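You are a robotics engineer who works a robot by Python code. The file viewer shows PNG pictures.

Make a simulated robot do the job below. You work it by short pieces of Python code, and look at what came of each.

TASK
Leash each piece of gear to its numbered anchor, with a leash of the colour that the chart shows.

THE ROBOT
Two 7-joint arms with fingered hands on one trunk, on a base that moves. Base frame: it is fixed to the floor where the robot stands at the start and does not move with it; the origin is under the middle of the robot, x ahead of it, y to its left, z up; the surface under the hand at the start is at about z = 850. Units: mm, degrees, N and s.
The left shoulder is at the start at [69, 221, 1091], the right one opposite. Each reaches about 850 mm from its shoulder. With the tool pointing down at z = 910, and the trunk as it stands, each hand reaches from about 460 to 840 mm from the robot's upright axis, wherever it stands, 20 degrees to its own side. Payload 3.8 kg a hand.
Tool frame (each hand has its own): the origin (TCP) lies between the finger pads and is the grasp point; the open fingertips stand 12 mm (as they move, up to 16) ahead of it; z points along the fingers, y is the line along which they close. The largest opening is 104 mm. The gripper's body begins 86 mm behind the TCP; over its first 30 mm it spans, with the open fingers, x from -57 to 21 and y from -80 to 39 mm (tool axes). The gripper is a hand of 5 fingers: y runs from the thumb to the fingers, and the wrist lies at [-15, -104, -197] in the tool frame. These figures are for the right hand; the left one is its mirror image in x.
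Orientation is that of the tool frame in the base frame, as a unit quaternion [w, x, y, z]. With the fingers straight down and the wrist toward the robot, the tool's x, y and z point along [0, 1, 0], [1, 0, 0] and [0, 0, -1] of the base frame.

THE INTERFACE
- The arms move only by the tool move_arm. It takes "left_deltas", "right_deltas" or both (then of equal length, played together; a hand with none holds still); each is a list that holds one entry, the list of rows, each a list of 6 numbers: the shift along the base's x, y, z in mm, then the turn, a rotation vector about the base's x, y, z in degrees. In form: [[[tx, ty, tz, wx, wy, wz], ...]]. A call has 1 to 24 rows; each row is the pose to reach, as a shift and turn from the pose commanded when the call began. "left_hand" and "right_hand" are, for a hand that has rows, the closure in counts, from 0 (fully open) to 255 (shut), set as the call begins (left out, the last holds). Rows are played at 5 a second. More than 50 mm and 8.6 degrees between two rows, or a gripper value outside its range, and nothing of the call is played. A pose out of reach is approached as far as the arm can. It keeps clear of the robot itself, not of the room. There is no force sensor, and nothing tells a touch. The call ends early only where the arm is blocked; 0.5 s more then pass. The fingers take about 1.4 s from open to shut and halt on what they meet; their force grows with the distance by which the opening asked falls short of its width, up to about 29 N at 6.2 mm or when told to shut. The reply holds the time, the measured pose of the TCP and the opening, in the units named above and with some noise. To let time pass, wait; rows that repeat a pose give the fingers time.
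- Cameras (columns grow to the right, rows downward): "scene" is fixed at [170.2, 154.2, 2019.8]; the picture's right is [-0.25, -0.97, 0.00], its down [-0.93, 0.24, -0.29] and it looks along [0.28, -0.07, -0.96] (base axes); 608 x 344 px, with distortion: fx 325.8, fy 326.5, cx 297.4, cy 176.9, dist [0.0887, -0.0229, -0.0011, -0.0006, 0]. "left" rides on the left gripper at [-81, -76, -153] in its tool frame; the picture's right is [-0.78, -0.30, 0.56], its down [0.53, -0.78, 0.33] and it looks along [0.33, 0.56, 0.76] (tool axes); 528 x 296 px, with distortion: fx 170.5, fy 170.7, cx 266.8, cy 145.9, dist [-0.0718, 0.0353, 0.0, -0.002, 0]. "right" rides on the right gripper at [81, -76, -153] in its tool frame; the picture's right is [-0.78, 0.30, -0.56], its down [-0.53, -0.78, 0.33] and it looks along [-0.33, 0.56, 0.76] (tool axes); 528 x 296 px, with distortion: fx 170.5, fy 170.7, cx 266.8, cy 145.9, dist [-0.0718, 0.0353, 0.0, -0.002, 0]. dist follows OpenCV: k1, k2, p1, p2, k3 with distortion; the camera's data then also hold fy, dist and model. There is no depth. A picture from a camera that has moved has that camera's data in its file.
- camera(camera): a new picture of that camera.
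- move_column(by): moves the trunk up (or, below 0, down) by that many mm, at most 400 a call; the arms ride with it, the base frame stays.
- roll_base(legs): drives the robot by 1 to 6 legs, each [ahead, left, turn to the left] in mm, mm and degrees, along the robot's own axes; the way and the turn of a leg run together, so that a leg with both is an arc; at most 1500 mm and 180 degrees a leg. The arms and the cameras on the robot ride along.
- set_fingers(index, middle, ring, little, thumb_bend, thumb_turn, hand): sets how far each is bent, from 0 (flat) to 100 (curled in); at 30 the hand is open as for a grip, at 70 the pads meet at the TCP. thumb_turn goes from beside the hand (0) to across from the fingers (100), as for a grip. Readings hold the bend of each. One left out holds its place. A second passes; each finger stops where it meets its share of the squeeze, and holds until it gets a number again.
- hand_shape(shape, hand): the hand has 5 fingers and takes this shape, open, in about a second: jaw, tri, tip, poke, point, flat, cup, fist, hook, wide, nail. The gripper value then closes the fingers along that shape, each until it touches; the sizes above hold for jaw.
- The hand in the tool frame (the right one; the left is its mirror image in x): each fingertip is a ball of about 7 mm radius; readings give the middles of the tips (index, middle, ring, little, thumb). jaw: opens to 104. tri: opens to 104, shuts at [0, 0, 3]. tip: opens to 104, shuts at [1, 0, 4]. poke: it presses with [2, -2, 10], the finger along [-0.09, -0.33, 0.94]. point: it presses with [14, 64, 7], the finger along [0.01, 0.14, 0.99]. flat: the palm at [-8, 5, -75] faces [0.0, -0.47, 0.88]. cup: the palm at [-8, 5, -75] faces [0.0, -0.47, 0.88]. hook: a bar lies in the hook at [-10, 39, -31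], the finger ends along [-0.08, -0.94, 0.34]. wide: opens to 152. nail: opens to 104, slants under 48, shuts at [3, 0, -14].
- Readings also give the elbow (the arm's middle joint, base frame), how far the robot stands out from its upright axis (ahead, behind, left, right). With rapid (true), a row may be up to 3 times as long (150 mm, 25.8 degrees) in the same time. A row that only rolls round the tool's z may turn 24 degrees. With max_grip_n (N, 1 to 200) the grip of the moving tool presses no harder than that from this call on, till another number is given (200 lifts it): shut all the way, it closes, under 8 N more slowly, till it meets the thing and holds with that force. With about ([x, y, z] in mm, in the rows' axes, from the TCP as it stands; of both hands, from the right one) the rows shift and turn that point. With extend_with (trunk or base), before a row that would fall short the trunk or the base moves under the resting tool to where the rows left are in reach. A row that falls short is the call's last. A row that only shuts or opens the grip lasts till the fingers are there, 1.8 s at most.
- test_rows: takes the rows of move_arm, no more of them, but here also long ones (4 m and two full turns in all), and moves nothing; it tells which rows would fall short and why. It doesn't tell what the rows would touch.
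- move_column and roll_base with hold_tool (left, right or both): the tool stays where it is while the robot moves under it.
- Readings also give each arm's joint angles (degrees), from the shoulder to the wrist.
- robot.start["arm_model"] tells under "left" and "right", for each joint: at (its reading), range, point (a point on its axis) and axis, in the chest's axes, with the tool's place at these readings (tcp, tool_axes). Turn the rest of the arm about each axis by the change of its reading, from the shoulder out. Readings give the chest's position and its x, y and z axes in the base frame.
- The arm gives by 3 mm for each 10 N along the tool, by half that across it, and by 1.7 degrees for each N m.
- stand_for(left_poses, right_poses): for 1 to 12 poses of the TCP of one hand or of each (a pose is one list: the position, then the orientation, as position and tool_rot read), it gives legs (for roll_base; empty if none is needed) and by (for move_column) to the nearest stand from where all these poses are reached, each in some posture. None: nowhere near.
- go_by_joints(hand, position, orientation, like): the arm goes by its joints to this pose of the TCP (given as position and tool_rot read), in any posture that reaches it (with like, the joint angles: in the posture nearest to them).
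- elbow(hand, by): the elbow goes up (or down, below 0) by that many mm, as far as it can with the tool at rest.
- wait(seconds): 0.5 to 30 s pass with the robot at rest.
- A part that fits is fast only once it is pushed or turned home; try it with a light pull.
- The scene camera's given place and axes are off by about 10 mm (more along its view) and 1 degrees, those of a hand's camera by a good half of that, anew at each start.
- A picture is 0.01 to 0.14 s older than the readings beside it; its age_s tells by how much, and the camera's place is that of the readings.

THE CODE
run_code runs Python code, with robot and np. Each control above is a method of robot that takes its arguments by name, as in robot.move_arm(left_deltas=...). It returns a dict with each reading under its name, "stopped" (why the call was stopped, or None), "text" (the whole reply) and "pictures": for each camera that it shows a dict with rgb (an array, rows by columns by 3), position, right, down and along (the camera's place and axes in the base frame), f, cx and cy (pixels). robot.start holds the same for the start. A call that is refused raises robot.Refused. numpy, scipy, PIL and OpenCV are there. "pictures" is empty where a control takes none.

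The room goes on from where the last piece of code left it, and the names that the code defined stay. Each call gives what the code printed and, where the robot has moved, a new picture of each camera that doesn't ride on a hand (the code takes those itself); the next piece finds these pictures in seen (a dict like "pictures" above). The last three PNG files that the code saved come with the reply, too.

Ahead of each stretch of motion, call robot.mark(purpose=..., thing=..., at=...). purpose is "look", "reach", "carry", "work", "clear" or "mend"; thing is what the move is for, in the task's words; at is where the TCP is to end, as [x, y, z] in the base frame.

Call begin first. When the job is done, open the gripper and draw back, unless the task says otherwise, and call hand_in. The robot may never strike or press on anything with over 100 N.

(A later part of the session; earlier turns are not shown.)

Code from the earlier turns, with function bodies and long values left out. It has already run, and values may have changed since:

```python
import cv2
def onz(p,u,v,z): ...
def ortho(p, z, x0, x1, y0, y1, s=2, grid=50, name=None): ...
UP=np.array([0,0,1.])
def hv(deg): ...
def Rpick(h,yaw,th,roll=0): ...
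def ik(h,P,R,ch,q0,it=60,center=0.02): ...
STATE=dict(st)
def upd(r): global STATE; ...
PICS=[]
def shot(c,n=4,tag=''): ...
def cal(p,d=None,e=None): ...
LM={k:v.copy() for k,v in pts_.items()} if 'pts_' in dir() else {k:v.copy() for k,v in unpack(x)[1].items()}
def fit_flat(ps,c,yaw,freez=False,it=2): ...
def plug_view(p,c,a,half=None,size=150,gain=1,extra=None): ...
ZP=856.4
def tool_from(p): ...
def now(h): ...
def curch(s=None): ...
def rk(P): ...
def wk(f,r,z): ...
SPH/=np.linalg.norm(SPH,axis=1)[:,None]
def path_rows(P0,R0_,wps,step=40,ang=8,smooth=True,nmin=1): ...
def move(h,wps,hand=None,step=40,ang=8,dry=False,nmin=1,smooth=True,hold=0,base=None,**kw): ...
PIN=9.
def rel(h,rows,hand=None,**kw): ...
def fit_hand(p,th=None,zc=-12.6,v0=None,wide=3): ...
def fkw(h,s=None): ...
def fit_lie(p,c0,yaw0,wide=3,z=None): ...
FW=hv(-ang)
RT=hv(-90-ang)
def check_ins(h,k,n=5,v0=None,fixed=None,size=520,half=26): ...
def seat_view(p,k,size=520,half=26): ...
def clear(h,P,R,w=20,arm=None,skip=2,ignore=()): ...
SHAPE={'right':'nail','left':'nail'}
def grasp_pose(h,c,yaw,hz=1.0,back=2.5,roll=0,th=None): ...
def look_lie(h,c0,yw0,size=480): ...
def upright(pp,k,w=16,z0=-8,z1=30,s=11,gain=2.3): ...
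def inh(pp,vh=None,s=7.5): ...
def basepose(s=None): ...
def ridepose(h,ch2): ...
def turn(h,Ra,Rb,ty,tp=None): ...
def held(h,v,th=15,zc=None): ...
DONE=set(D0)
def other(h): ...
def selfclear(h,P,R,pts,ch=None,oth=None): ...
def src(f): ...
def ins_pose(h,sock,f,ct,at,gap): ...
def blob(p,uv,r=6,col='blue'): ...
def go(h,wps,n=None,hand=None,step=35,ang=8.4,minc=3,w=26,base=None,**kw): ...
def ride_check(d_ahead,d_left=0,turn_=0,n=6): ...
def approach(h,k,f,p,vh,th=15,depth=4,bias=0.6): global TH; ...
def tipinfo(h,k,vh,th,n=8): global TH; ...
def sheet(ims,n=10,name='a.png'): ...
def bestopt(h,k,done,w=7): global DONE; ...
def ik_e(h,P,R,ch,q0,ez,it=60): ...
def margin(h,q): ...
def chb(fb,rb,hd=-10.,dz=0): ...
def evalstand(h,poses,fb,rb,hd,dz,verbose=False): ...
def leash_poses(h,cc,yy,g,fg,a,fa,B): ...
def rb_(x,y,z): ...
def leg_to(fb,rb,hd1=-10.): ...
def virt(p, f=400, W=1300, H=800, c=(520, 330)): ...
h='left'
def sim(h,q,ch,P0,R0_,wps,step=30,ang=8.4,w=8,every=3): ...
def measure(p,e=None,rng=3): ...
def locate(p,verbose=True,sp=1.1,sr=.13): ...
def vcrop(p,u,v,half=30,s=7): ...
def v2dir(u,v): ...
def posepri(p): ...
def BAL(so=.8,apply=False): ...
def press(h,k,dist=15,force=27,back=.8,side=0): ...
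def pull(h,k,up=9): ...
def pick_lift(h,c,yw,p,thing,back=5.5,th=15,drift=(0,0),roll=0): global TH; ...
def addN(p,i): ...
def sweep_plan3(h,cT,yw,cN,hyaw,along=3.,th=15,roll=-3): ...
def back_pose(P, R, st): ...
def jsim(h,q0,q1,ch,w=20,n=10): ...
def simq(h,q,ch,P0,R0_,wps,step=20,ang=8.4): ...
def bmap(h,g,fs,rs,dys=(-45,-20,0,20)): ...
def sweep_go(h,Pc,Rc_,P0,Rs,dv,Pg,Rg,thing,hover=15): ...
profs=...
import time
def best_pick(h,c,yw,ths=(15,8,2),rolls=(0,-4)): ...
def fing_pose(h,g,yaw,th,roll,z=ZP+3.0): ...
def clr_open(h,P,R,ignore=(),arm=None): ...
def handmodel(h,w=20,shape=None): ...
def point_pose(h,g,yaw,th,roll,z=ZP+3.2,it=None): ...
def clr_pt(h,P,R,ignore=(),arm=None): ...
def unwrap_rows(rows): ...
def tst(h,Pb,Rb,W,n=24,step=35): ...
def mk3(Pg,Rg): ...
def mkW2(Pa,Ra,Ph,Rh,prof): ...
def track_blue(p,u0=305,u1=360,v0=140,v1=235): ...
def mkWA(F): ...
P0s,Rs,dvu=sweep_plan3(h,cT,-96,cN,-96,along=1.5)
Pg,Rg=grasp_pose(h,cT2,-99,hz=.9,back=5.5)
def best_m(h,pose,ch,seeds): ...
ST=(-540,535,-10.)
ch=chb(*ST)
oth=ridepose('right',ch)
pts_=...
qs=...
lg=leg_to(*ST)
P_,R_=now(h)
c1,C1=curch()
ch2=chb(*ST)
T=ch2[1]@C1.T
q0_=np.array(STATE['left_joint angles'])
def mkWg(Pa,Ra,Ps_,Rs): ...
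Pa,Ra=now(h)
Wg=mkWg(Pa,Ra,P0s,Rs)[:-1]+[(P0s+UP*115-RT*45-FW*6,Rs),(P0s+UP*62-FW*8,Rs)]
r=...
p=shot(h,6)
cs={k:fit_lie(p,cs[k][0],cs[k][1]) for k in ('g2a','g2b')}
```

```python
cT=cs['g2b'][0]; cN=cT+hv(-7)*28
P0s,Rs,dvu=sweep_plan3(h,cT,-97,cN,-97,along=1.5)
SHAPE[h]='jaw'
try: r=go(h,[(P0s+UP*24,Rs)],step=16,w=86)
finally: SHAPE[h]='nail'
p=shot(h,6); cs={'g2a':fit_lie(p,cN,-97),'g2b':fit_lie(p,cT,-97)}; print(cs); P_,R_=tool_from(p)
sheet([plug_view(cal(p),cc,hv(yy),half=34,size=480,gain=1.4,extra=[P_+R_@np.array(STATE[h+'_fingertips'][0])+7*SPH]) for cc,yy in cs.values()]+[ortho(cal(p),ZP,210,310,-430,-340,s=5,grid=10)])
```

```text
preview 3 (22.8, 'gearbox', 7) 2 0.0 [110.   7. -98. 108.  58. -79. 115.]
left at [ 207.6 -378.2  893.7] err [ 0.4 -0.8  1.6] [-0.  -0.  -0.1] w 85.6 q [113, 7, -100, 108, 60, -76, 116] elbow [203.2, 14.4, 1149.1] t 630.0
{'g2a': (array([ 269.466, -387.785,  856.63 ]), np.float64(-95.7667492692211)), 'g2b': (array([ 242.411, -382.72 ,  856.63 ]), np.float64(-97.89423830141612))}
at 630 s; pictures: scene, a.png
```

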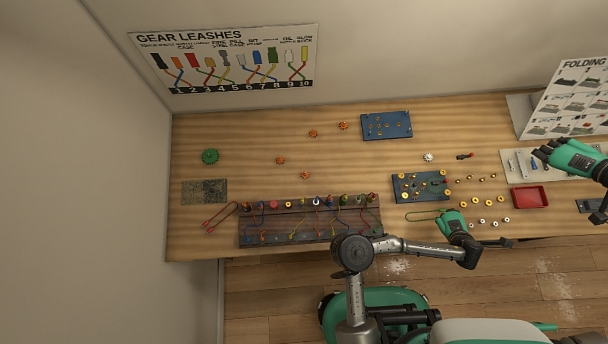

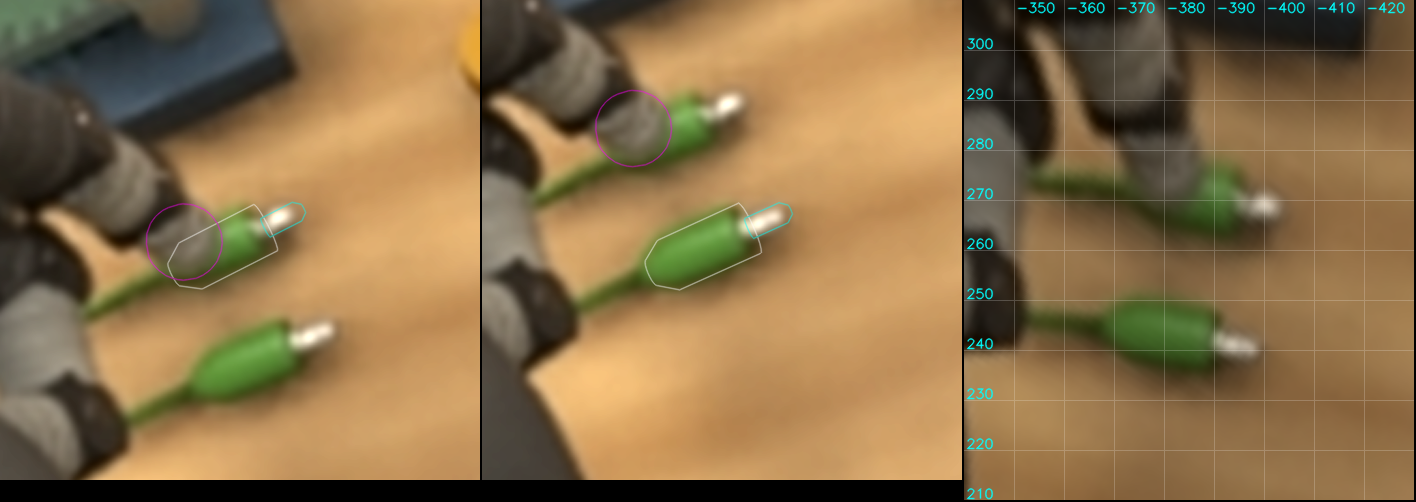

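```python
cT=cs['g2b'][0]+hv(-98)*-.8; cN=cs['g2a'][0]
P0s,Rs,dvu=sweep_plan3(h,cT,-97,cN,-97,along=1.5); cT2=cT+dvu*21.5; Pg,Rg=grasp_pose(h,cT2,-101,hz=.9,back=5.5)
print(clear(h,Pg,Rg,24,ignore=('table',)))
Pc=tool_from(p)[0].copy(); Pc[2]=np.mean([Pc[2],STATE[h+'_position'][2],fkw(h)[0][2]+.3])
r=sweep_go(h,Pc,R_,P0s,Rs,dvu*24,Pg,Rg,'green leash plug')
p,c,yw,im=look_lie(h,cT2,-102); print(c-cN); sheet([im,cv2.resize(p['rgb'],None,fx=1.6,fy=1.6)],2)
```

```text
[(25.1, 'gearbox', 7), (148.9, 'rail', 44), (156.2, 'board', 43)]
left at [ 184.6 -373.5  868.4] moved [-23.    4.7 -25.3] [ 0.1 -0.1  0. ] w 85.7 tips [0.0, 48.1, 3.5] [0.1, -50.8, 2.4] t 631.9
left at [ 222.2 -375.5  858.1] moved [ 37.5  -2.  -10.3] [-0.6 -2.8 -3.9] w 22.7 tips [-2.9, 18.0, -13.8] [-1.3, -20.0, -15.3] t 634.2
lie [ 218.9 -378.   856.6] -107.7 was [ 221.2 -379.3  856.6] -102
[-50.53    9.814   0.   ]
at 634 s; pictures: scene, a.png
```

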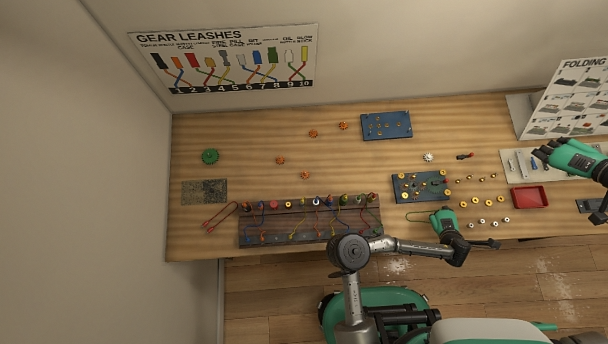

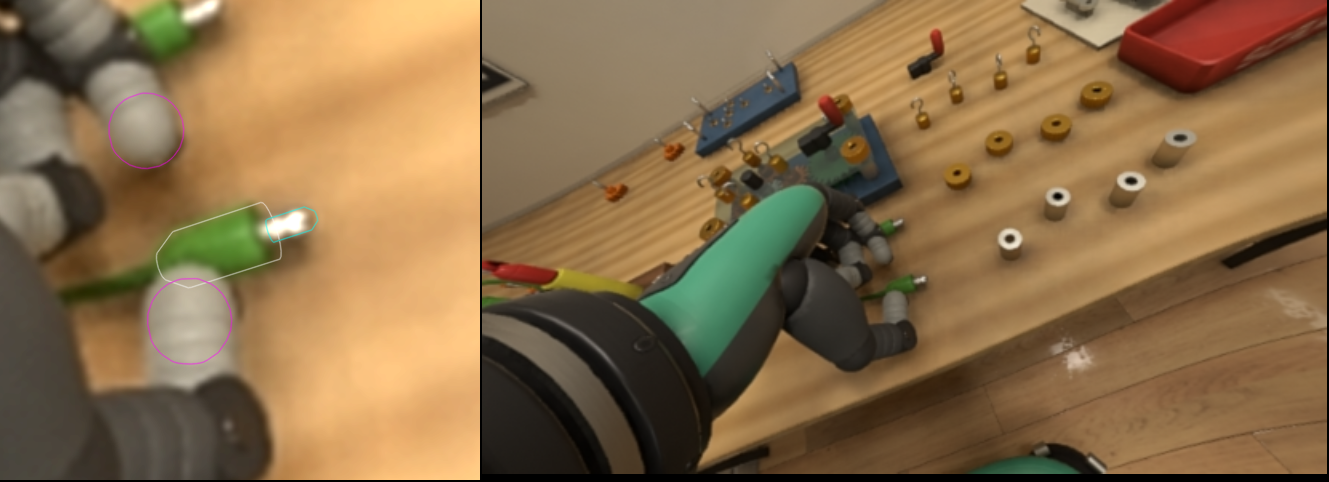

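```python
p,vh=pick_lift(h,c,-106,p,'green leash plug',back=6.0,th=15,drift=(2,8))
```

```text
left at [ 220.3 -373.5  843.2] err [-0.3 -0.1  0.5] [ 0.   0.  -0.1] w 22.5 q [110, 10, -107, 109, 51, -66, 112] t 635.1
["left joints allow a turn about the tool's z of: [170.0, -100.0]"]
left at [ 220.3 -373.4  843.2] moved [0.  0.1 0. ] [-0. -0.  0.] w 6.6 tips [-3.8, 9.0, -13.3] [-3.0, -13.6, -15.2] t 636.7
left at [ 222.  -364.8  888.2] moved [ 1.6  8.6 45. ] [0.1 0.  0. ] w 6.1 tips [-3.8, 9.0, -13.3] [-2.6, -13.7, -15.4] t 638.2
in hand [-7.8 -2.  -5.3] [ -7.5  -1.7 -12.2]
at 638 s; pictures: scene, a.png
```

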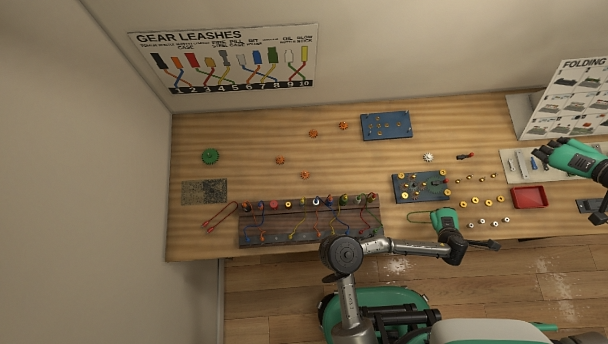

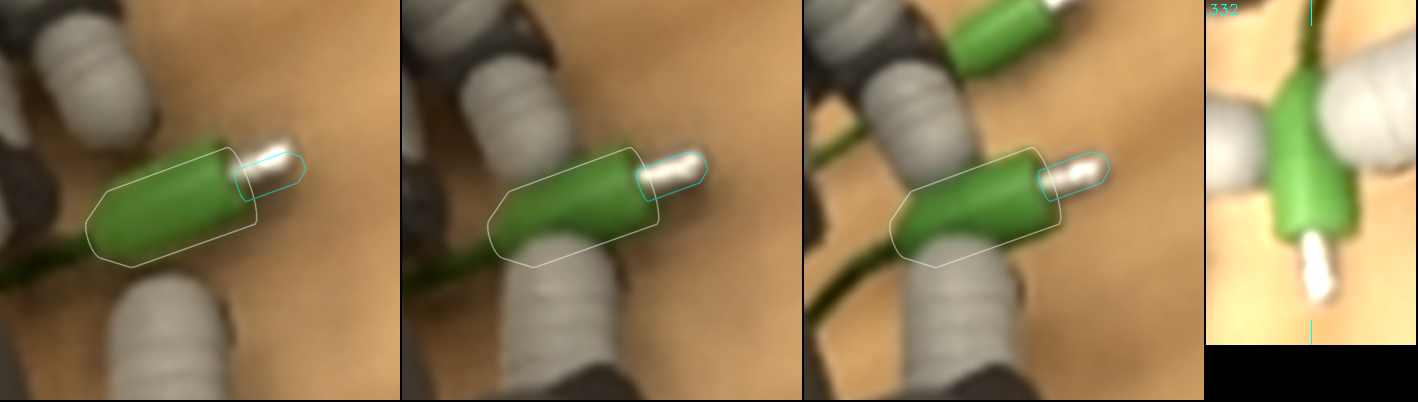

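```python
vh=np.array([-7.8,-2.,-5.3]); ct,at=held(h,vh,15)
P_,R_=now(h); q0_=np.array(STATE['left_joint angles']); ch=curch()
W1=[(wk(-88,660,980),Rpick(h,-112,15)),(wk(-78,640,1075),Rpick(h,-122,18)),(wk(-68,612,1155),Rpick(h,-128,24)),(wk(-42,548,1222),Rpick(h,-128,26,6)),(wk(40,450,1236),Rpick(h,-120,22,14)),(wk(118,320,1222),Rpick(h,-110,12,20)),(wk(156,170,1186),Rpick(h,-103,2,22)),(wk(160,60,1156),Rpick(h,-100,-6,22))]
q,Pa,Ra=sim(h,q0_,ch,P_,R_,W1,step=22,every=4); print(); print(tst(h,P_,R_,W1))
F=4; Ph,Rh=ins_pose(h,LM['G3'],F,ct,at,PIN+30)
def mkW2(Pa,Ra,Ph,Rh,prof):
    pts=[Pa*[1,1,0]+UP*1108,wk(132,67,1084),wk(82,79,1046),Ph+UP*22+FW*14-RT*3]
    return [(x,turn(h,Ra,Rh,*t)) for x,t in zip(pts,prof)]+[(Ph,Rh)]
W2=mkW2(Pa,Ra,Ph,Rh,profs['std'])
print(simq(h,q,ch,Pa,Ra,W2+[(Ph-UP*41,Rh)]))
for ez in (1080,1060,1040,1020):
    qq,e,pts=ik_e(h,Pa,Ra,ch,q,ez); print(ez,qq.round(),int(pts[3][2]),simq(h,qq,ch,Pa,Ra,W2[:3]),simq(h,qq,ch,Pa,Ra,W2+[(Ph-UP*41,Rh)]))
```

```text
0 [ 224. -362.  909.] [ 114.   14. -100.  111.   59.  -69.  104.] 0.0 el [-191.  268.] 1150 [(35.1, 'gearbox', 33), (65.8, 'table', 15)] 163
4 [ 234. -350.  994.] [115.  20. -88. 110.  69. -72.  88.] 0.0 el [-199.  240.] 1161 [(94.4, 'gearbox', 27), (150.5, 'table', 15)] 144
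8 [ 247. -334. 1078.] [116.  24. -77. 104.  82. -73.  69.] 0.0 el [-208.  219.] 1170 [(172.9, 'gearbox', 27), (210.5, 'plugG10', 38)] 151
12 [ 263. -306. 1157.] [116.  27. -68.  96.  94. -75.  55.] 0.0 el [-215.  203.] 1175 [(223.3, 'plugA6', 100), (226.9, 'plugA4', 100)] 169
16 [ 297. -255. 1216.] [117.  32. -61.  91.  98. -77.  46.] 0.0 el [-229.  176.] 1178 [(230.5, 'plugA4', 100), (235.5, 'plugA6', 100)] 233
20 [ 359. -200. 1231.] [117.  37. -60.  87.  94. -77.  38.] 0.0 el [-241.  154.] 1172 [(228.9, 'plugA4', 100), (241.0, 'plugA6', 100)] 292
24 [ 421. -142. 1233.] [116.  42. -60.  83.  89. -75.  32.] 0.0 el [-251.  137.] 1166 [(228.1, 'plugA4', 100), (240.9, 'plugA2', 100)] 322
28 [ 478.  -77. 1225.] [115.  45. -61.  79.  82. -73.  26.] 0.0 el [-260.  124.] 1160 [(228.3, 'plugA4', 100), (236.9, 'plugA2', 100)] 322
32 [ 520.   -5. 1209.] [113.  49. -62.  75.  77. -71.  20.] 0.0 el [-271.  110.] 1152 [(228.0, 'plugA4', 100), (231.9, 'wall', 33)] 322
36 [ 554.   71. 1189.] [112.  52. -62.  70.  73. -68.  13.] 0.0 el [-280.   99.] 1143 [(214.1, 'wall', 27), (227.6, 'plugA4', 100)] 322
40 [ 576.  152. 1167.] [110.  55. -62.  65.  69. -65.   5.] 0.0 el [-290.   88.] 1135 [(208.7, 'wall', 27), (226.3, 'plugA2', 100)] 322
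42 [ 585.  192. 1156.] [109.  56. -61.  61.  68. -63.   1.] 0.0 el [-293.   85.] 1132 [(207.6, 'wall', 27), (225.3, 'plugA2', 100)] 322

every row is in reach
([142, 109, -138, 109, 150, -19, -154], 4, 238, 0, 1027)
1080 [ 91.  41. -17.  61.  40. -77.  -9.] 1080 ([51, 61, -4, 89, 79, -68, -63], 38, 277, 0, 1002) ([4, 36, 33, 109, 91, -52, -122], 33, 269, 0, 867)
1060 [ 89.  27.   6.  61.  19. -83. -20.] 1067 ([54, 41, 13, 89, 60, -84, -70], 27, 333, 0, 954) ([12, 26, 36, 109, 83, -63, -122], 27, 332, 0, 840)
1040 [ 89.  27.   6.  61.  19. -83. -21.] 1067 ([54, 41, 13, 89, 60, -84, -70], 27, 334, 0, 954) ([12, 26, 36, 109, 83, -63, -122], 27, 332, 0, 840)
1020 [ 89.  32.  -2.  61.  26. -81. -16.] 1069 ([52, 48, 8, 89, 66, -79, -67], 31, 312, 0, 966) ([9, 29, 35, 109, 85, -59, -122], 31, 309, 0, 847)
at 638 s; pictures: scene
```

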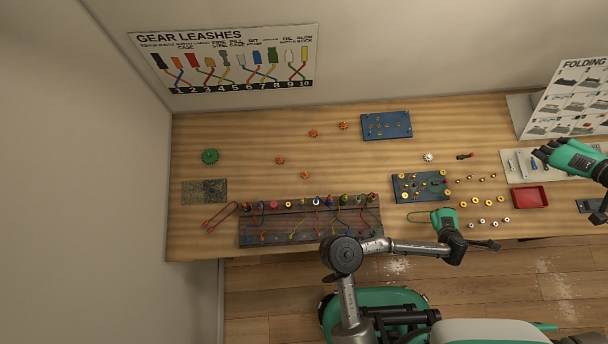

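```python
robot.mark(purpose='carry',thing='green leash',at=W1[-1][0].round(0).tolist())
r=go(h,W1,step=22,w=8)
ims=[]
for i in range(3):
    p=shot(h,1); ims.append(p['rgb']); time.sleep(.4)
print(fit_hand(p,th=15,v0=vh)[2]); sheet(ims,3,'b.png')
```

```text
preview 43 (35.1, 'gearbox', 33) 0 0.0 [109.  56. -61.  61.  68. -63.   1.]
left at [ 585.8  193.4 1155.4] err [ 1.2  1.2 -0.6] [ 0.3 -0.3 -0.1] w 5.8 q [118, 58, -78, 61, 76, -58, 3] elbow [124.8, 259.7, 1152.1] t 647.9
[-7.013 -1.611 -9.387]
at 649 s; pictures: scene, b.png
```

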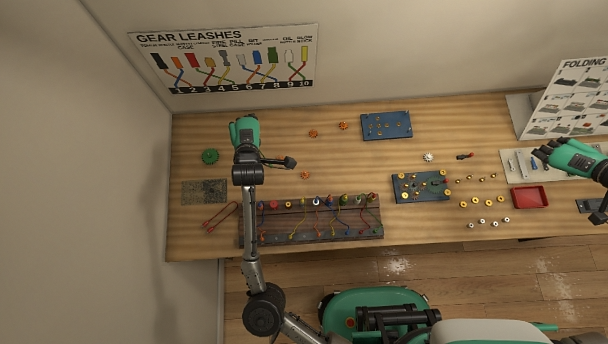

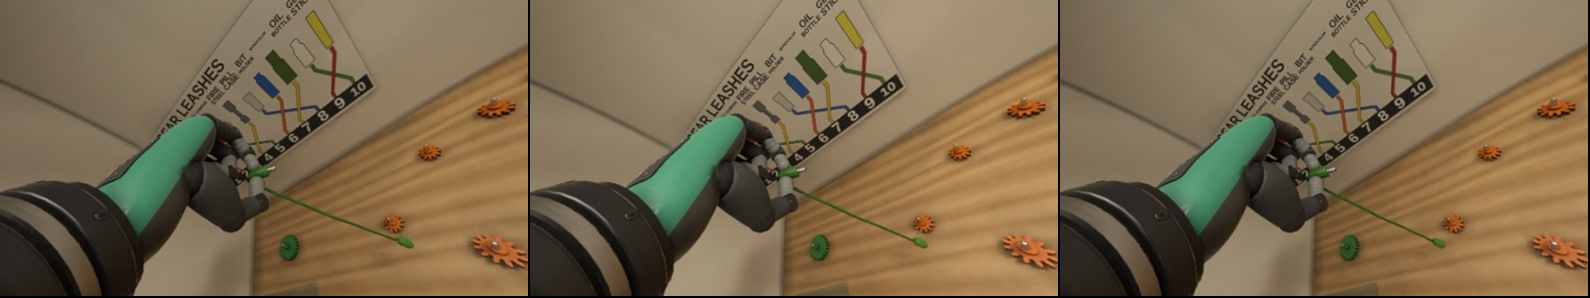

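```python
robot.mark(purpose='carry',thing='green leash plug to the match case',at=Ph.round(0).tolist())
r=upd(robot.elbow(hand=h,by=-68.)); print(r['left_elbow'],r['left_joint angles'])
time.sleep(1.5)
def track_col(p,ch_,u0,u1,v0,v1):
    im=p['rgb'][v0:v1,u0:u1].astype(float); m=im[...,ch_]-(im.sum(-1)-im[...,ch_])/2
    m=cv2.GaussianBlur(m,(0,0),2); v,u=np.unravel_index(m.argmax(),m.shape); return u+u0,v+v0
tr=[]
for i in range(4):
    p=shot(h,1); uv=track_col(p,1,340,440,215,280); tr.append(np.round(rk(onz(cal(p),*uv,917))).tolist()); time.sleep(.25)
print(tr)
p=shot(h,6); v_=fit_hand(p,th=15,v0=vh)[2]; print(v_)
Pa,Ra=now(h); W2=mkW2(Pa,Ra,Ph,Rh,profs['std']); print(simq(h,np.array(STATE['left_joint angles']),curch(),Pa,Ra,W2+[(Ph-UP*41,Rh)]))
sheet([cv2.resize(p['rgb'],None,fx=1.6,fy=1.6),inh(p)])
```

```text
[164.8, 214.1, 1090.4] [93.4, 45.4, -26.6, 61.1, 47.1, -74.1, -6.4]
[[149.0, 60.0], [151.0, 59.0], [151.0, 59.0], [151.0, 59.0]]
[-7.419 -1.614 -6.357]
([0, 41, 32, 110, 96, -47, -122], 33, 246, 0, 883)
at 652 s; pictures: scene, a.png
```

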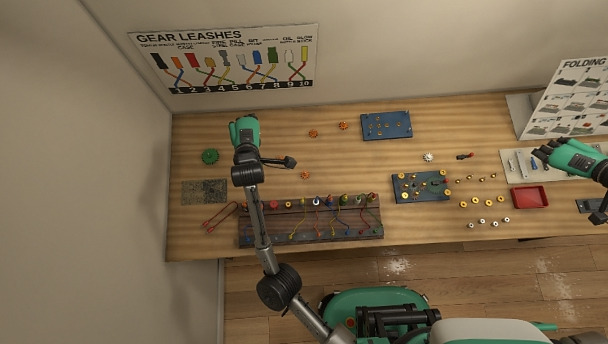

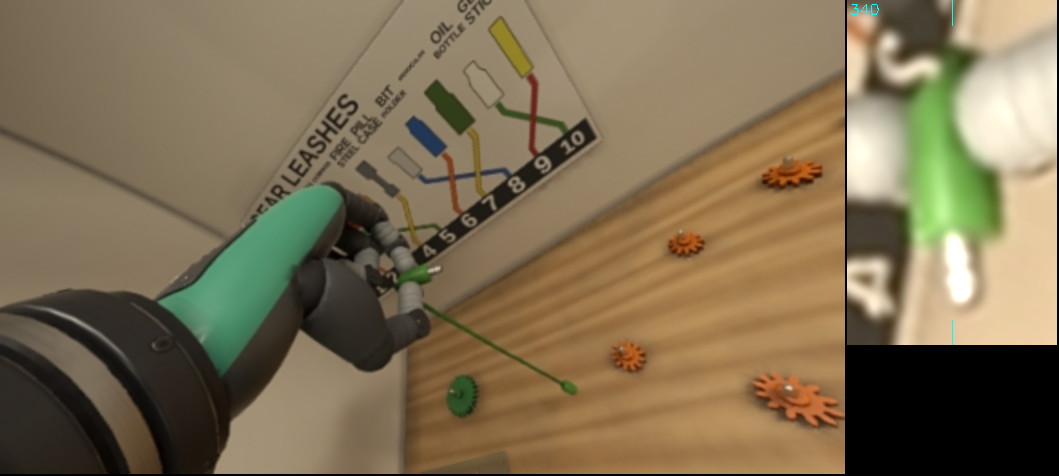

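```python
vh=np.array([-7.6,-1.8,-5.8]); ct,at=held(h,vh,15); F=3; Ph,Rh=ins_pose(h,LM['G3'],F,ct,at,PIN+30)
W2=mkW2(Pa,Ra,Ph,Rh,profs['std']); W2[0]=(W2[0][0]+FW*7-RT*6,W2[0][1]); W2[1]=(wk(136,64,1084),W2[1][1])
print(tst(h,Pa,Ra,W2+[(Ph-UP*46,Rh)],step=16))
r=go(h,W2,step=16,ang=7,w=8)
TH=15
p,c_,a_,v_,im=check_ins(h,'G3',n=4,v0=vh,size=500,half=40)
sheet([im,cv2.resize(p['rgb'],None,fx=1.7,fy=1.7,interpolation=cv2.INTER_CUBIC),inh(p)],3,'d.png')
```

```text
every row is in reach
preview 17 (31.9, 'plugG2', 15) 16 0.0 [   1.   45.   34.  111.   97.  -49. -116.]
left at [436.8 186.6 982.8] err [1.8 1.3 0.2] [0.  0.1 0.1] w 5.5 q [4, 44, 34, 111, 95, -51, -116] elbow [-50.9, 267.2, 892.3] t 656.3
locate ['G1', 'G2', 'G3', 'A3', 'G5', 'G6', 'G7'] rms 0.31 shift [-1.4  0.2  0.4] prior [-1.1  1.2 -0.2] cam shift [-1.32  0.3   0.31 -0.02  0.08  0.19]
G3 fit [-8.4 -2.5 -6.5] tip-sock: depth -1.0 left 2.0 up 29.9 lean depth -0.4 left 0.5
at 657 s; pictures: scene, d.png
```

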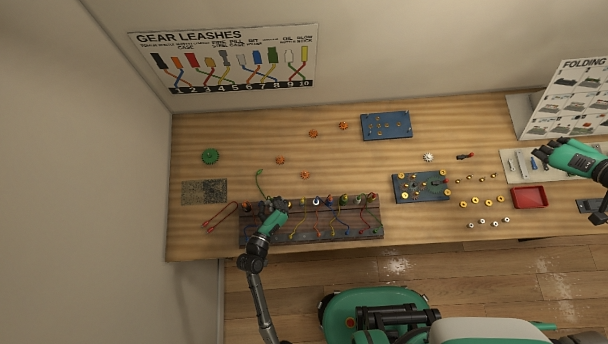

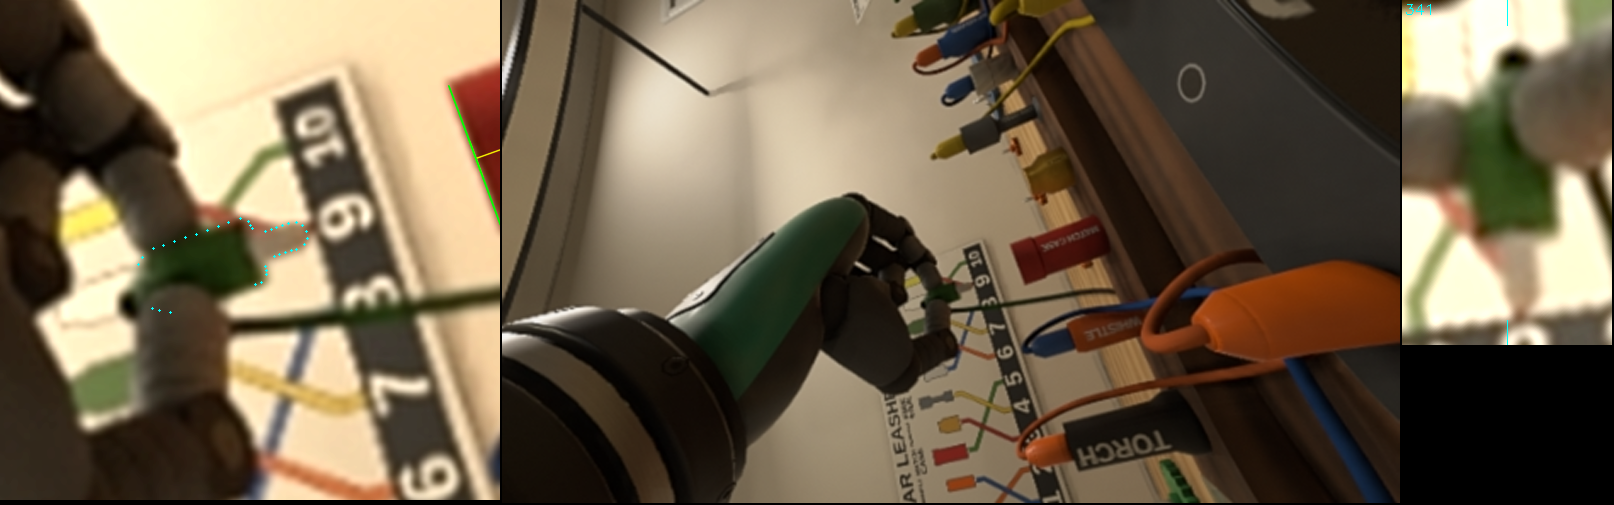

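```python
vh=np.array([-8.0,-2.3,-6.3]); ct,at=held(h,vh,15); print(ct)
P_,R_,q=p['loc']; los=(LM['G3']-q['position'])*[1,1,0]; los/=np.linalg.norm(los); print(np.round(rk(q['position'])))
Pi,Ri=ins_pose(h,LM['G3']-los*.3,F,ct,at,PIN+5); print(clear(h,Pi-UP*18,Ri,5,ignore=('G3','plugG2','G2')))
r=move(h,[(Pi+UP*12,Ri),(Pi,Ri)],step=10,ang=3,base=(P_,R_))
p,v_,los,lat=tipinfo(h,'G3',vh,15)
sheet([inh(PICS[-2]),inh(p),upright(p,'G3',w=16,z0=-8,z1=34,s=16,gain=1.7),cv2.resize(p['rgb'],None,fx=1.5,fy=1.5,interpolation=cv2.INTER_CUBIC)],10)
```

```text
[ -7.581  -1.888 -11.866]
[-170.   58.]
[(18.6, 'table', 62), (20.9, 'rail', 62), (23.7, 'board', 62)]
left at [435.6 185.7 956.2] err [ 1.4  0.4 -1.6] [-0.  -0.1  0.1] w 5.5 q [2, 40, 34, 110, 96, -50, -120] t 661.6
["left joints allow a turn about the tool's z of: [260.0, -360.0]"]
locate ['G1', 'G3', 'N3', 'G4', 'G5', 'G6', 'G7', 'G8'] rms 0.41 shift [-0.7 -0.7  2. ] prior [-0.8  0.8  0.8] cam shift [-0.35 -0.02  1.59 -0.19  0.25  0.32]
loc [434.8 185.1 958.3] depth 1.8 left 0.2 up 5.3
cam [435.5 185.8 956.3] depth 2.3 left 1.1 up 3.3
read [434.4 187.2 957.1] depth 0.7 left 2.0 up 4.1
fk [434.3 186.9 957.8] depth 0.7 left 1.7 up 4.8
fit [-8.  -3.  -4.7] held [ -6.9  -1.9 -10.6] tips [-4.0, 8.1, -14.2] [-2.6, -13.7, -15.4] los [ 0.92 -0.38  0.  ] cam [260. 252. 903.]
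at 662 s; pictures: scene, a.png
```

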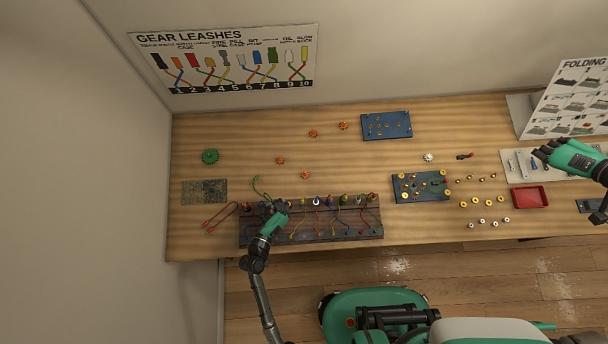

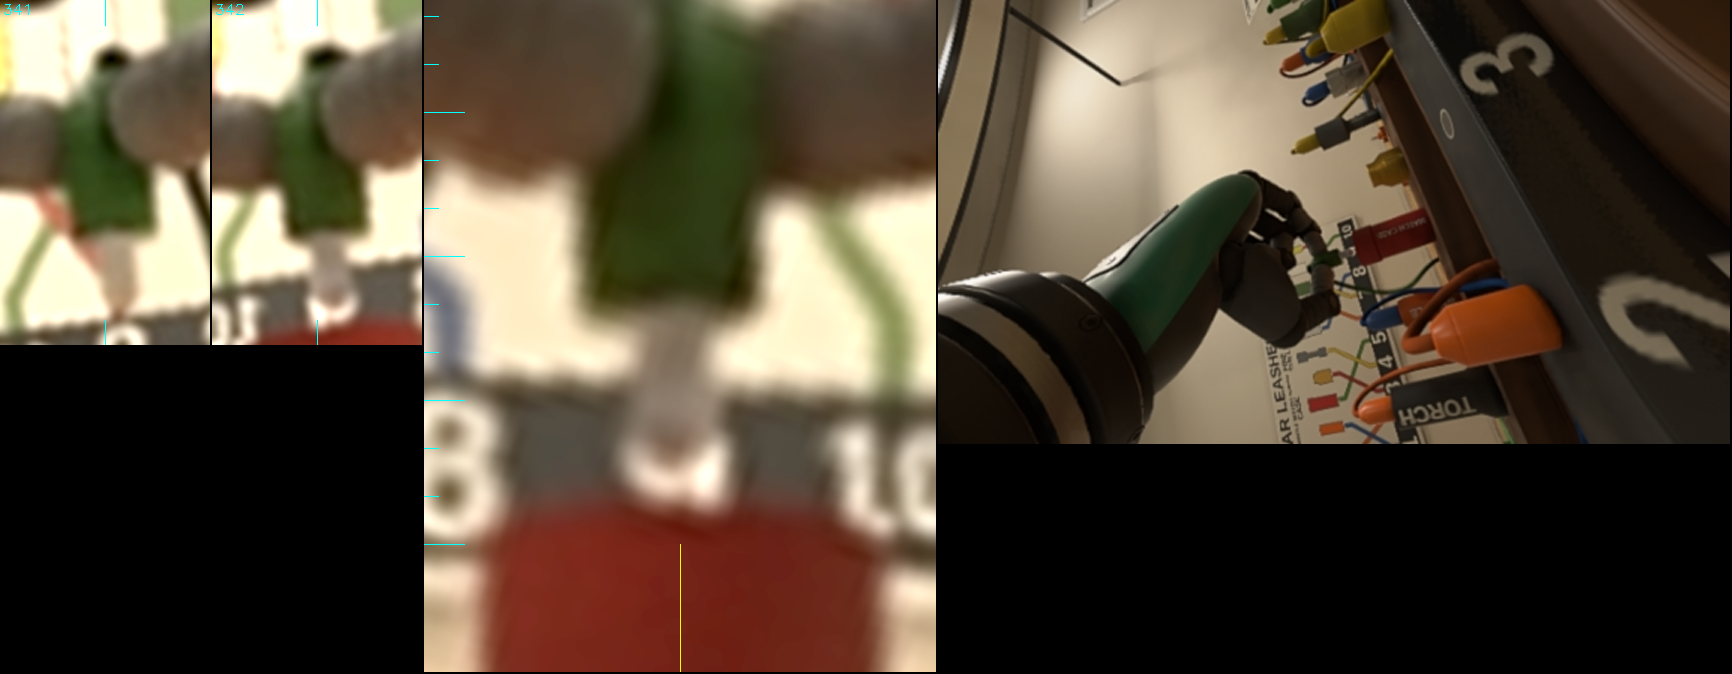

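```python
robot.mark(purpose='work',thing='leash plug into match case',at=[434,185,941])
s_=-los*1.3-lat*.5
r=rel(h,[s_-UP*2.6,s_-UP*5,s_-UP*7.2,s_-UP*9.3],max_grip_n=13)
p=shot(h,6); print(locate(p)[0].round(1))
sheet([inh(PICS[-2]),inh(p),upright(p,'G3',w=16,z0=-8,z1=34,s=16,gain=2.0)],10)
```

```text
left at [433.8 185.4 949.6] moved [-1.7 -0.4 -6.7] [-0.1 -0.1 -0. ] w 5.2 tips [-4.0, 8.1, -14.2] [-1.5, -11.7, -16.0] t 663.4
locate ['G1', 'N3', 'G4', 'G5', 'G6', 'G8'] rms 0.39 shift [-1.3 -0.2  1.5] prior [-2.   1.   0.1] cam shift [-0.88  0.54  1.09 -0.21  0.23  0.23]
[432.6 185.2 950.9]
at 664 s; pictures: scene, a.png
```

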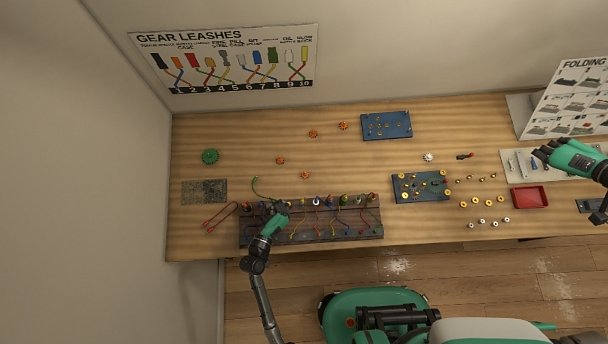

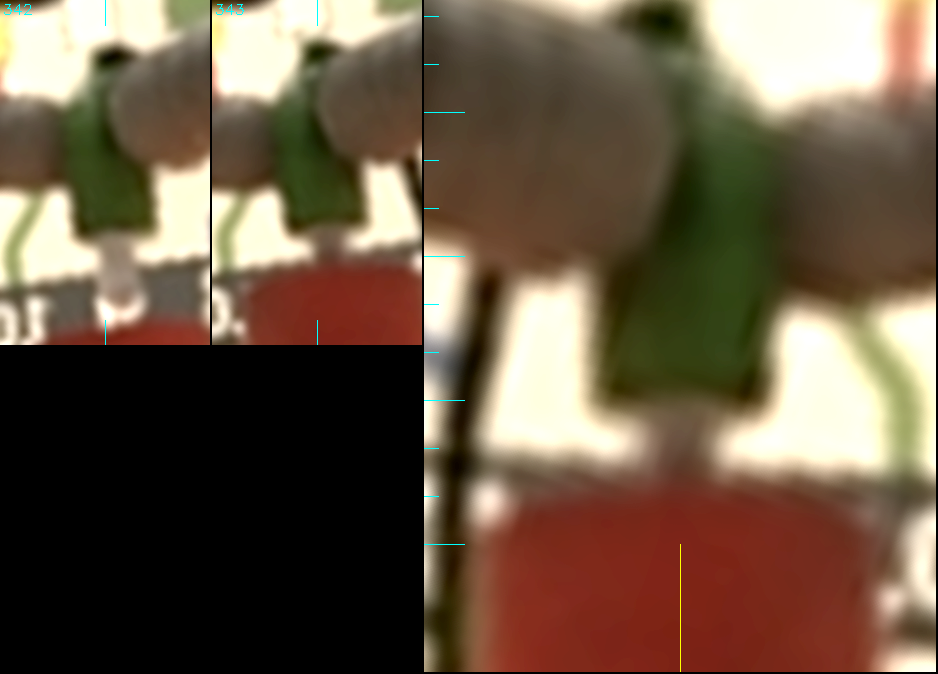

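```python
r=rel(h,[[0,0,0],-UP*2.2+lat*.3,-UP*4.4+lat*.6,-UP*6.5+lat*.7],max_grip_n=28)
p=shot(h,6); print(locate(p)[0].round(1))
sheet([inh(PICS[-2]),inh(p),upright(p,'G3',w=16,z0=-8,z1=34,s=16,gain=2.2)],10)
```

```text
left at [432.8 185.9 945.2] moved [-1.1  0.5 -4.3] [ 0.  -0.3 -0. ] w 3.1 tips [-3.8, 7.8, -13.5] [-0.6, -10.2, -15.9] t 664.9
locate ['G1', 'N2', 'G3', 'N3', 'G4', 'G5', 'G6', 'G8'] rms 0.44 shift [-0.6 -0.1  3. ] prior [-0.5  0.3  0.6] cam shift [-0.38  0.43  3.11 -0.18  0.09  0.3 ]
[432.2 185.8 948.2]
at 665 s; pictures: scene, a.png
```

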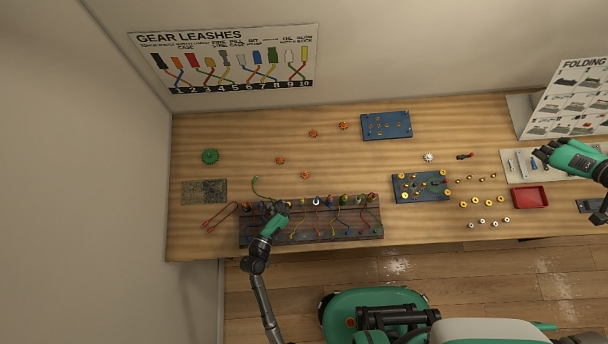

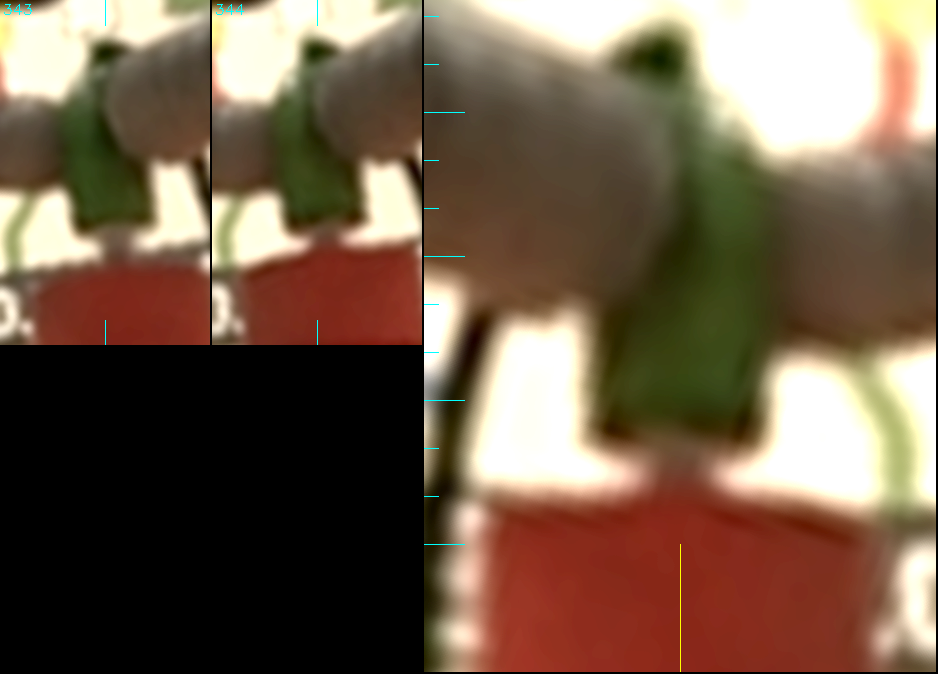

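```python
s_=los*.3
r=rel(h,[s_*.6-UP*1.5,s_-UP*4,s_-UP*6.5,s_-UP*8.5],max_grip_n=29)
p=shot(h,6); print(locate(p)[0].round(1))
sheet([inh(PICS[-2]),inh(p),upright(p,'G3',w=16,z0=-8,z1=34,s=16,gain=2.2)],10)
```

```text
left at [433.6 185.  941.1] moved [ 0.8 -0.9 -4. ] [-0.  -0.1  0. ] w 3.2 tips [-3.8, 7.8, -13.5] [0.4, -10.4, -16.1] t 666.0
locate ['G1', 'N2', 'G3', 'N3', 'G4', 'G5', 'G6', 'G8'] rms 0.44 shift [-1.1  0.8  0.9] prior [-0.7  0.8  0.3] cam shift [-0.97  1.34  1.01 -0.19  0.07  0.31]
[432.4 185.8 942. ]
at 666 s; pictures: scene, a.png
```

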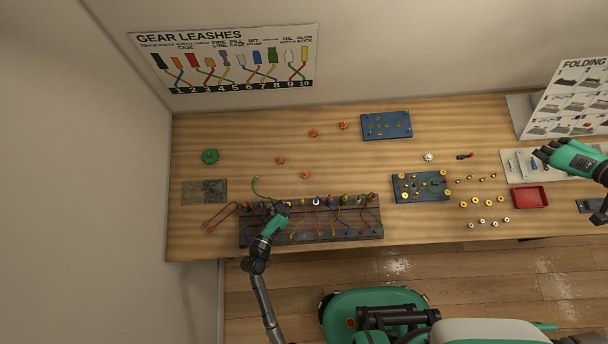

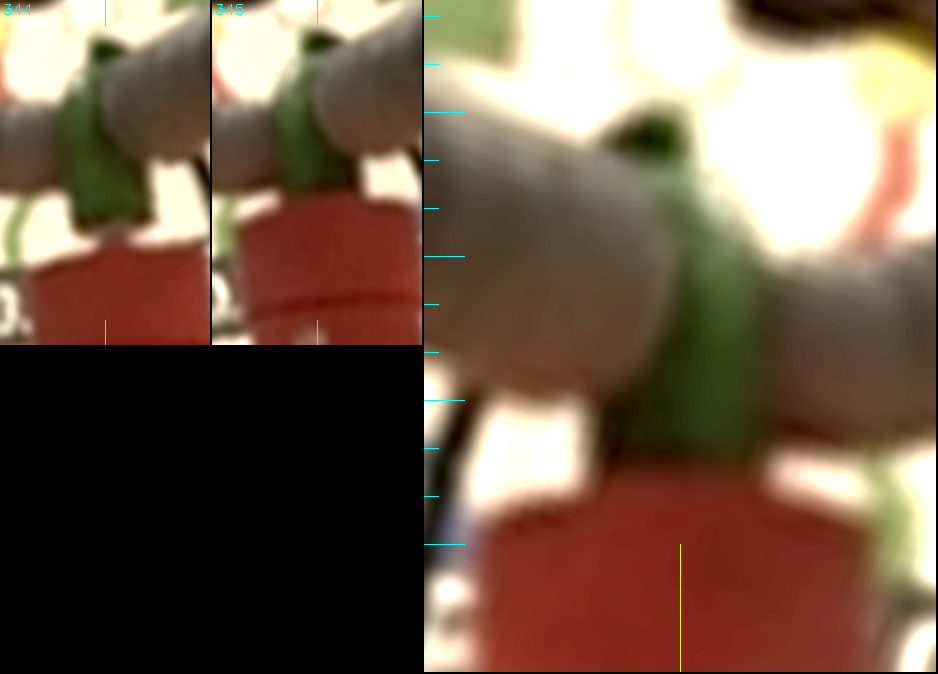

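```python
P_,R_=now(h); f_=R_[:,2]*[1,1,0]; f_/=np.linalg.norm(f_)
robot.mark(purpose='clear',thing='green leash plug',at=(P_-f_*10+UP*44).round(0).tolist())
r=rel(h,[UP*3,UP*6])
r=rel(h,[UP*0,UP*.5-f_*.5,UP*1-f_*1.5,UP*4-f_*4,UP*14-f_*8,UP*29-f_*10,UP*45-f_*10],hand=int(round(255*(1-15/104))))
DONE.add('G3')
p=shot(h,8); locate(p); ps=shot('scene',10); print(STATE['left_joint angles'],STATE['left_elbow'])
cB,yB=fit_flat([cal(ps)],onz(cal(ps),256,178,ZP),-45)[:2]; print(cB,yB,np.round(rk(cB)))
sheet([upright(p,'G3',gain=1.7),seat_view(p,'G3',418),ortho(cal(ps),ZP,400,640,100,340,s=2.5)])
```

```text
left at [432.  184.7 941.1] moved [-1.6 -0.3 -0. ] [-0.   0.2 -0.1] w 3.2 tips [-3.8, 7.8, -13.5] [-0.7, -11.1, -14.8] t 666.9
left at [424.  186.8 983.9] moved [-8.   2.  42.7] [0.  0.2 0.1] w 15.7 tips [-3.4, 15.0, -14.1] [-2.2, -15.8, -14.2] t 669.6
locate ['G1', 'G2', 'G3', 'A3', 'G5', 'G6', 'G7', 'G8'] rms 0.32 shift [-0.4 -1.2  0.9] prior [-0.2  0.1  0.2] cam shift [-0.2  -0.85  0.83 -0.11  0.12  0.27]
[1.0, 42.4, 36.7, 112.9, 95.6, -51.3, -115.5] [-63.5, 268.2, 890.0]
[543.365 236.223 856.63 ] -38.658165639716884 [111.  24.]
at 670 s; pictures: scene, a.png
```

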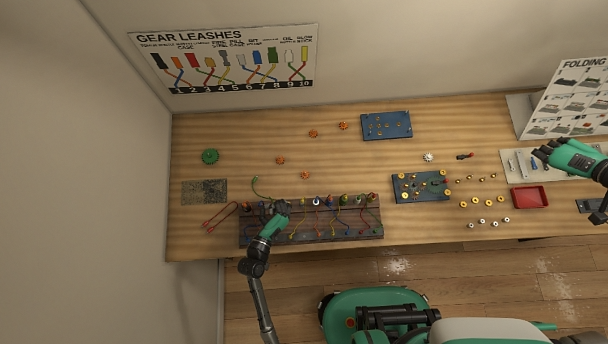

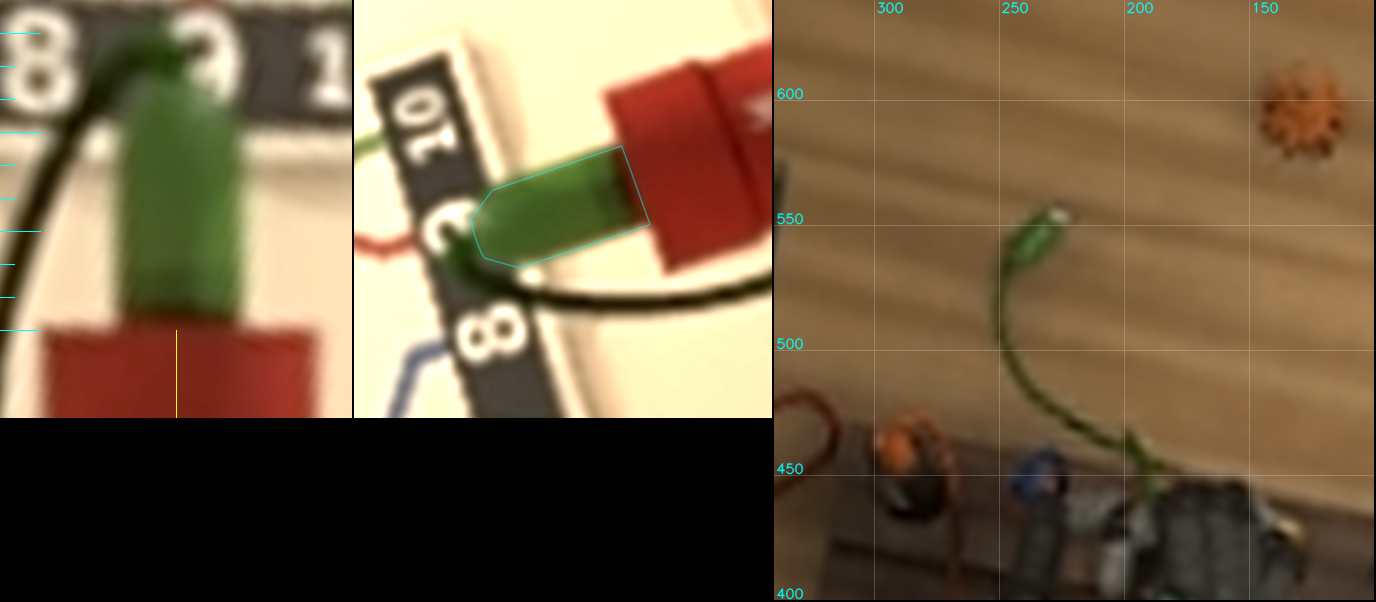

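```python
for th in (15,12,9):
    print(th,[clear(h,*grasp_pose(h,cB,yB+dy,hz=.9,back=5.5,th=th),24,ignore=('table',))[0] for dy in (-8,0,8)])
THB=13
Pg,Rg=grasp_pose(h,cB,yB,hz=.9,back=5.5,th=THB); Pb,Rb=now(h); q0_=np.array(STATE['left_joint angles'])
W3=[(Pb+UP*24+FW*14,turn(h,Rb,Rg,.02,.25)),(wk(62,66,1026),turn(h,Rb,Rg,.2,.65)),(Pg+UP*140-FW*2+RT*8,turn(h,Rb,Rg,.7,.95)),(Pg+UP*75+FW*4,turn(h,Rb,Rg,.97,1)),(Pg+UP*32,Rg)]
_=sim(h,q0_,curch(),Pb,Rb,W3+[(Pg,Rg)],every=2,w=24); print()
for ez in (950,990):
    qq=ik_e(h,Pb,Rb,curch(),q0_,ez)[0]; print(ez,qq.round(),simq(h,qq,curch(),Pb,Rb,W3+[(Pg,Rg)]))
print(tst(h,Pb,Rb,W3+[(Pg,Rg)]))
```

```text
15 [(0.3, 'plugG2', 54), (-1.3, 'plugG2', 45), (0.3, 'plugG2', 45)]
12 [(5.0, 'plugG2', 54), (3.1, 'plugG2', 45), (6.2, 'plugG2', 45)]
9 [(9.8, 'plugG2', 45), (7.9, 'plugG2', 45), (12.1, 'plugG2', 45)]
0 [429. 186. 993.] [   3.   50.   35.  112.   93.  -54. -103.] 0.0 el [-478.   78.] 915 [(39.6, 'plugG3', 14), (42.7, 'plugG2', 15)] 322
2 [ 441.  186. 1008.] [ 11.  66.  26. 105.  94. -59. -84.] 0.0 el [-449.   41.] 983 [(54.5, 'plugG3', 14), (59.9, 'plugG2', 15)] 322
4 [ 459.  193. 1016.] [ 35.  80.  -4.  96. 100. -58. -67.] 0.0 el [-428.   25.] 1057 [(67.1, 'plugG3', 14), (68.5, 'plugG1', 15)] 322
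6 [ 478.  200. 1023.] [ 65.  68. -22.  83.  87. -77. -54.] 0.0 el [-361.   46.] 1042 [(75.4, 'plugG1', 15), (82.2, 'plugG2', 15)] 322
8 [ 493.  207. 1021.] [ 75.  63. -29.  74.  81. -81. -42.] 0.0 el [-332.   58.] 1050 [(76.7, 'plugG1', 15), (85.1, 'plugG2', 15)] 322
10 [ 504.  214. 1011.] [ 76.  63. -32.  74.  77. -77. -26.] 0.0 el [-332.   58.] 1051 [(71.0, 'plugG1', 15), (77.4, 'plugG2', 15)] 322
12 [ 515.  220. 1002.] [ 77.  63. -34.  72.  71. -75. -10.] 0.0 el [-329.   60.] 1051 [(69.2, 'plugG1', 15), (72.8, 'plugG2', 15)] 322
14 [526. 226. 992.] [ 79.  61. -37.  70.  66. -75.   6.] 0.0 el [-321.   65.] 1052 [(71.5, 'plugG1', 15), (72.4, 'plugG2', 15)] 322
16 [536. 232. 979.] [ 80.  60. -40.  67.  61. -76.  23.] 0.0 el [-313.   69.] 1052 [(73.6, 'plugG2', 15), (75.7, 'plugG1', 15)] 322
18 [540. 235. 952.] [ 77.  61. -43.  72.  53. -74.  44.] 0.0 el [-320.   66.] 1044 [(67.5, 'plugG2', 15), (74.5, 'plugG3', 17)] 322
20 [543. 238. 921.] [ 75.  60. -46.  74.  44. -76.  64.] 0.0 el [-318.   70.] 1035 [(49.1, 'plugG1', 44), (58.7, 'G1', 38)] 322
22 [540. 239. 871.] [ 70.  59. -49.  74.  40. -75.  75.] 0.0 el [-320.   72.] 1021 [(19.1, 'plugG1', 44), (21.0, 'plugG2', 45)] 322
23 [540. 240. 843.] [ 68.  59. -50.  73.  39. -71.  77.] 0.0 el [-322.   73.] 1013 [(-0.9, 'table', 15), (1.7, 'plugG2', 45)] 322

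950 [ -15.   56.   39.  113.  111.  -36. -121.] ([-47, 130, 25, 73, 81, -42, 97], 17, 239, 0, 1173)
990 [ -27.   63.   44.  113.  124.  -29. -128.] ([-47, 130, 26, 73, 80, -42, 97], 17, 239, 0, 1172)
every row is in reach
at 670 s; pictures: scene
```

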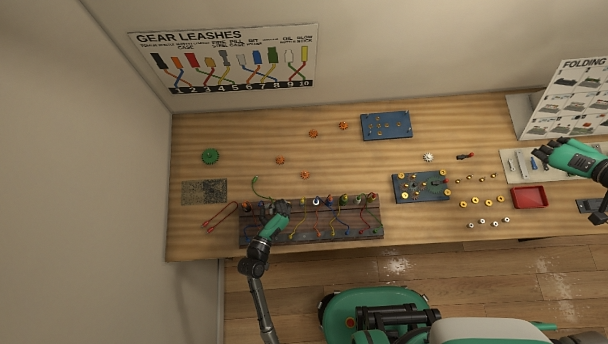

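```python
def maxj2(h,q,ch,P0,R0_,wps,step=30):
    P,R=path_rows(P0,R0_,wps,step,8.4); m=0; cl=1e9
    for i in range(len(P)):
        q,e,pts=ik(h,P[i],R[i],ch,q,it=14,center=.004); m=max(m,q[1]); 
        if i<len(P)-3: cl=min(cl,clear(h,P[i],R[i],24,pts)[0][0])
    return round(m),cl,q.round().astype(int).tolist(),int(pts[3][2])
THB=11; Pg,Rg=grasp_pose(h,cB,yB+3,hz=.9,back=5.5,th=THB)
V={}
for nm,(t1,t2,z1,f1,f2,z2) in {'a':((.02,.25),(.2,.65),24,14,62,1026),'b':((.05,.12),(.3,.45),20,30,85,1015),'c':((0,.35),(.1,.8),20,30,85,1015),'d':((.1,.25),(.4,.6),18,36,90,1010),'e':((.02,.2),(.15,.55),16,40,100,1005)}.items():
    V[nm]=[(Pb+UP*z1+FW*f1,turn(h,Rb,Rg,*t1)),(wk(f2,66,z2),turn(h,Rb,Rg,*t2)),(Pg+UP*135+FW*6+RT*8,turn(h,Rb,Rg,.7,.95)),(Pg+UP*75+FW*6,turn(h,Rb,Rg,.97,1)),(Pg+UP*32,Rg)]
    print(nm,maxj2(h,q0_,curch(),Pb,Rb,V[nm]+[(Pg,Rg)]))
```

```text
a (81, 39.7, [69, 56, -49, 72, 36, -76, 78], 1010)
b (74, 38.9, [61, 52, -34, 72, 29, -79, 73], 984)
c (74, 36.5, [74, 59, -58, 72, 41, -73, 81], 1026)
d (77, 34.7, [63, 53, -37, 72, 31, -78, 74], 990)
e (71, 36.1, [67, 55, -45, 72, 35, -76, 77], 1003)
at 670 s; pictures: none, as the robot has not moved
```

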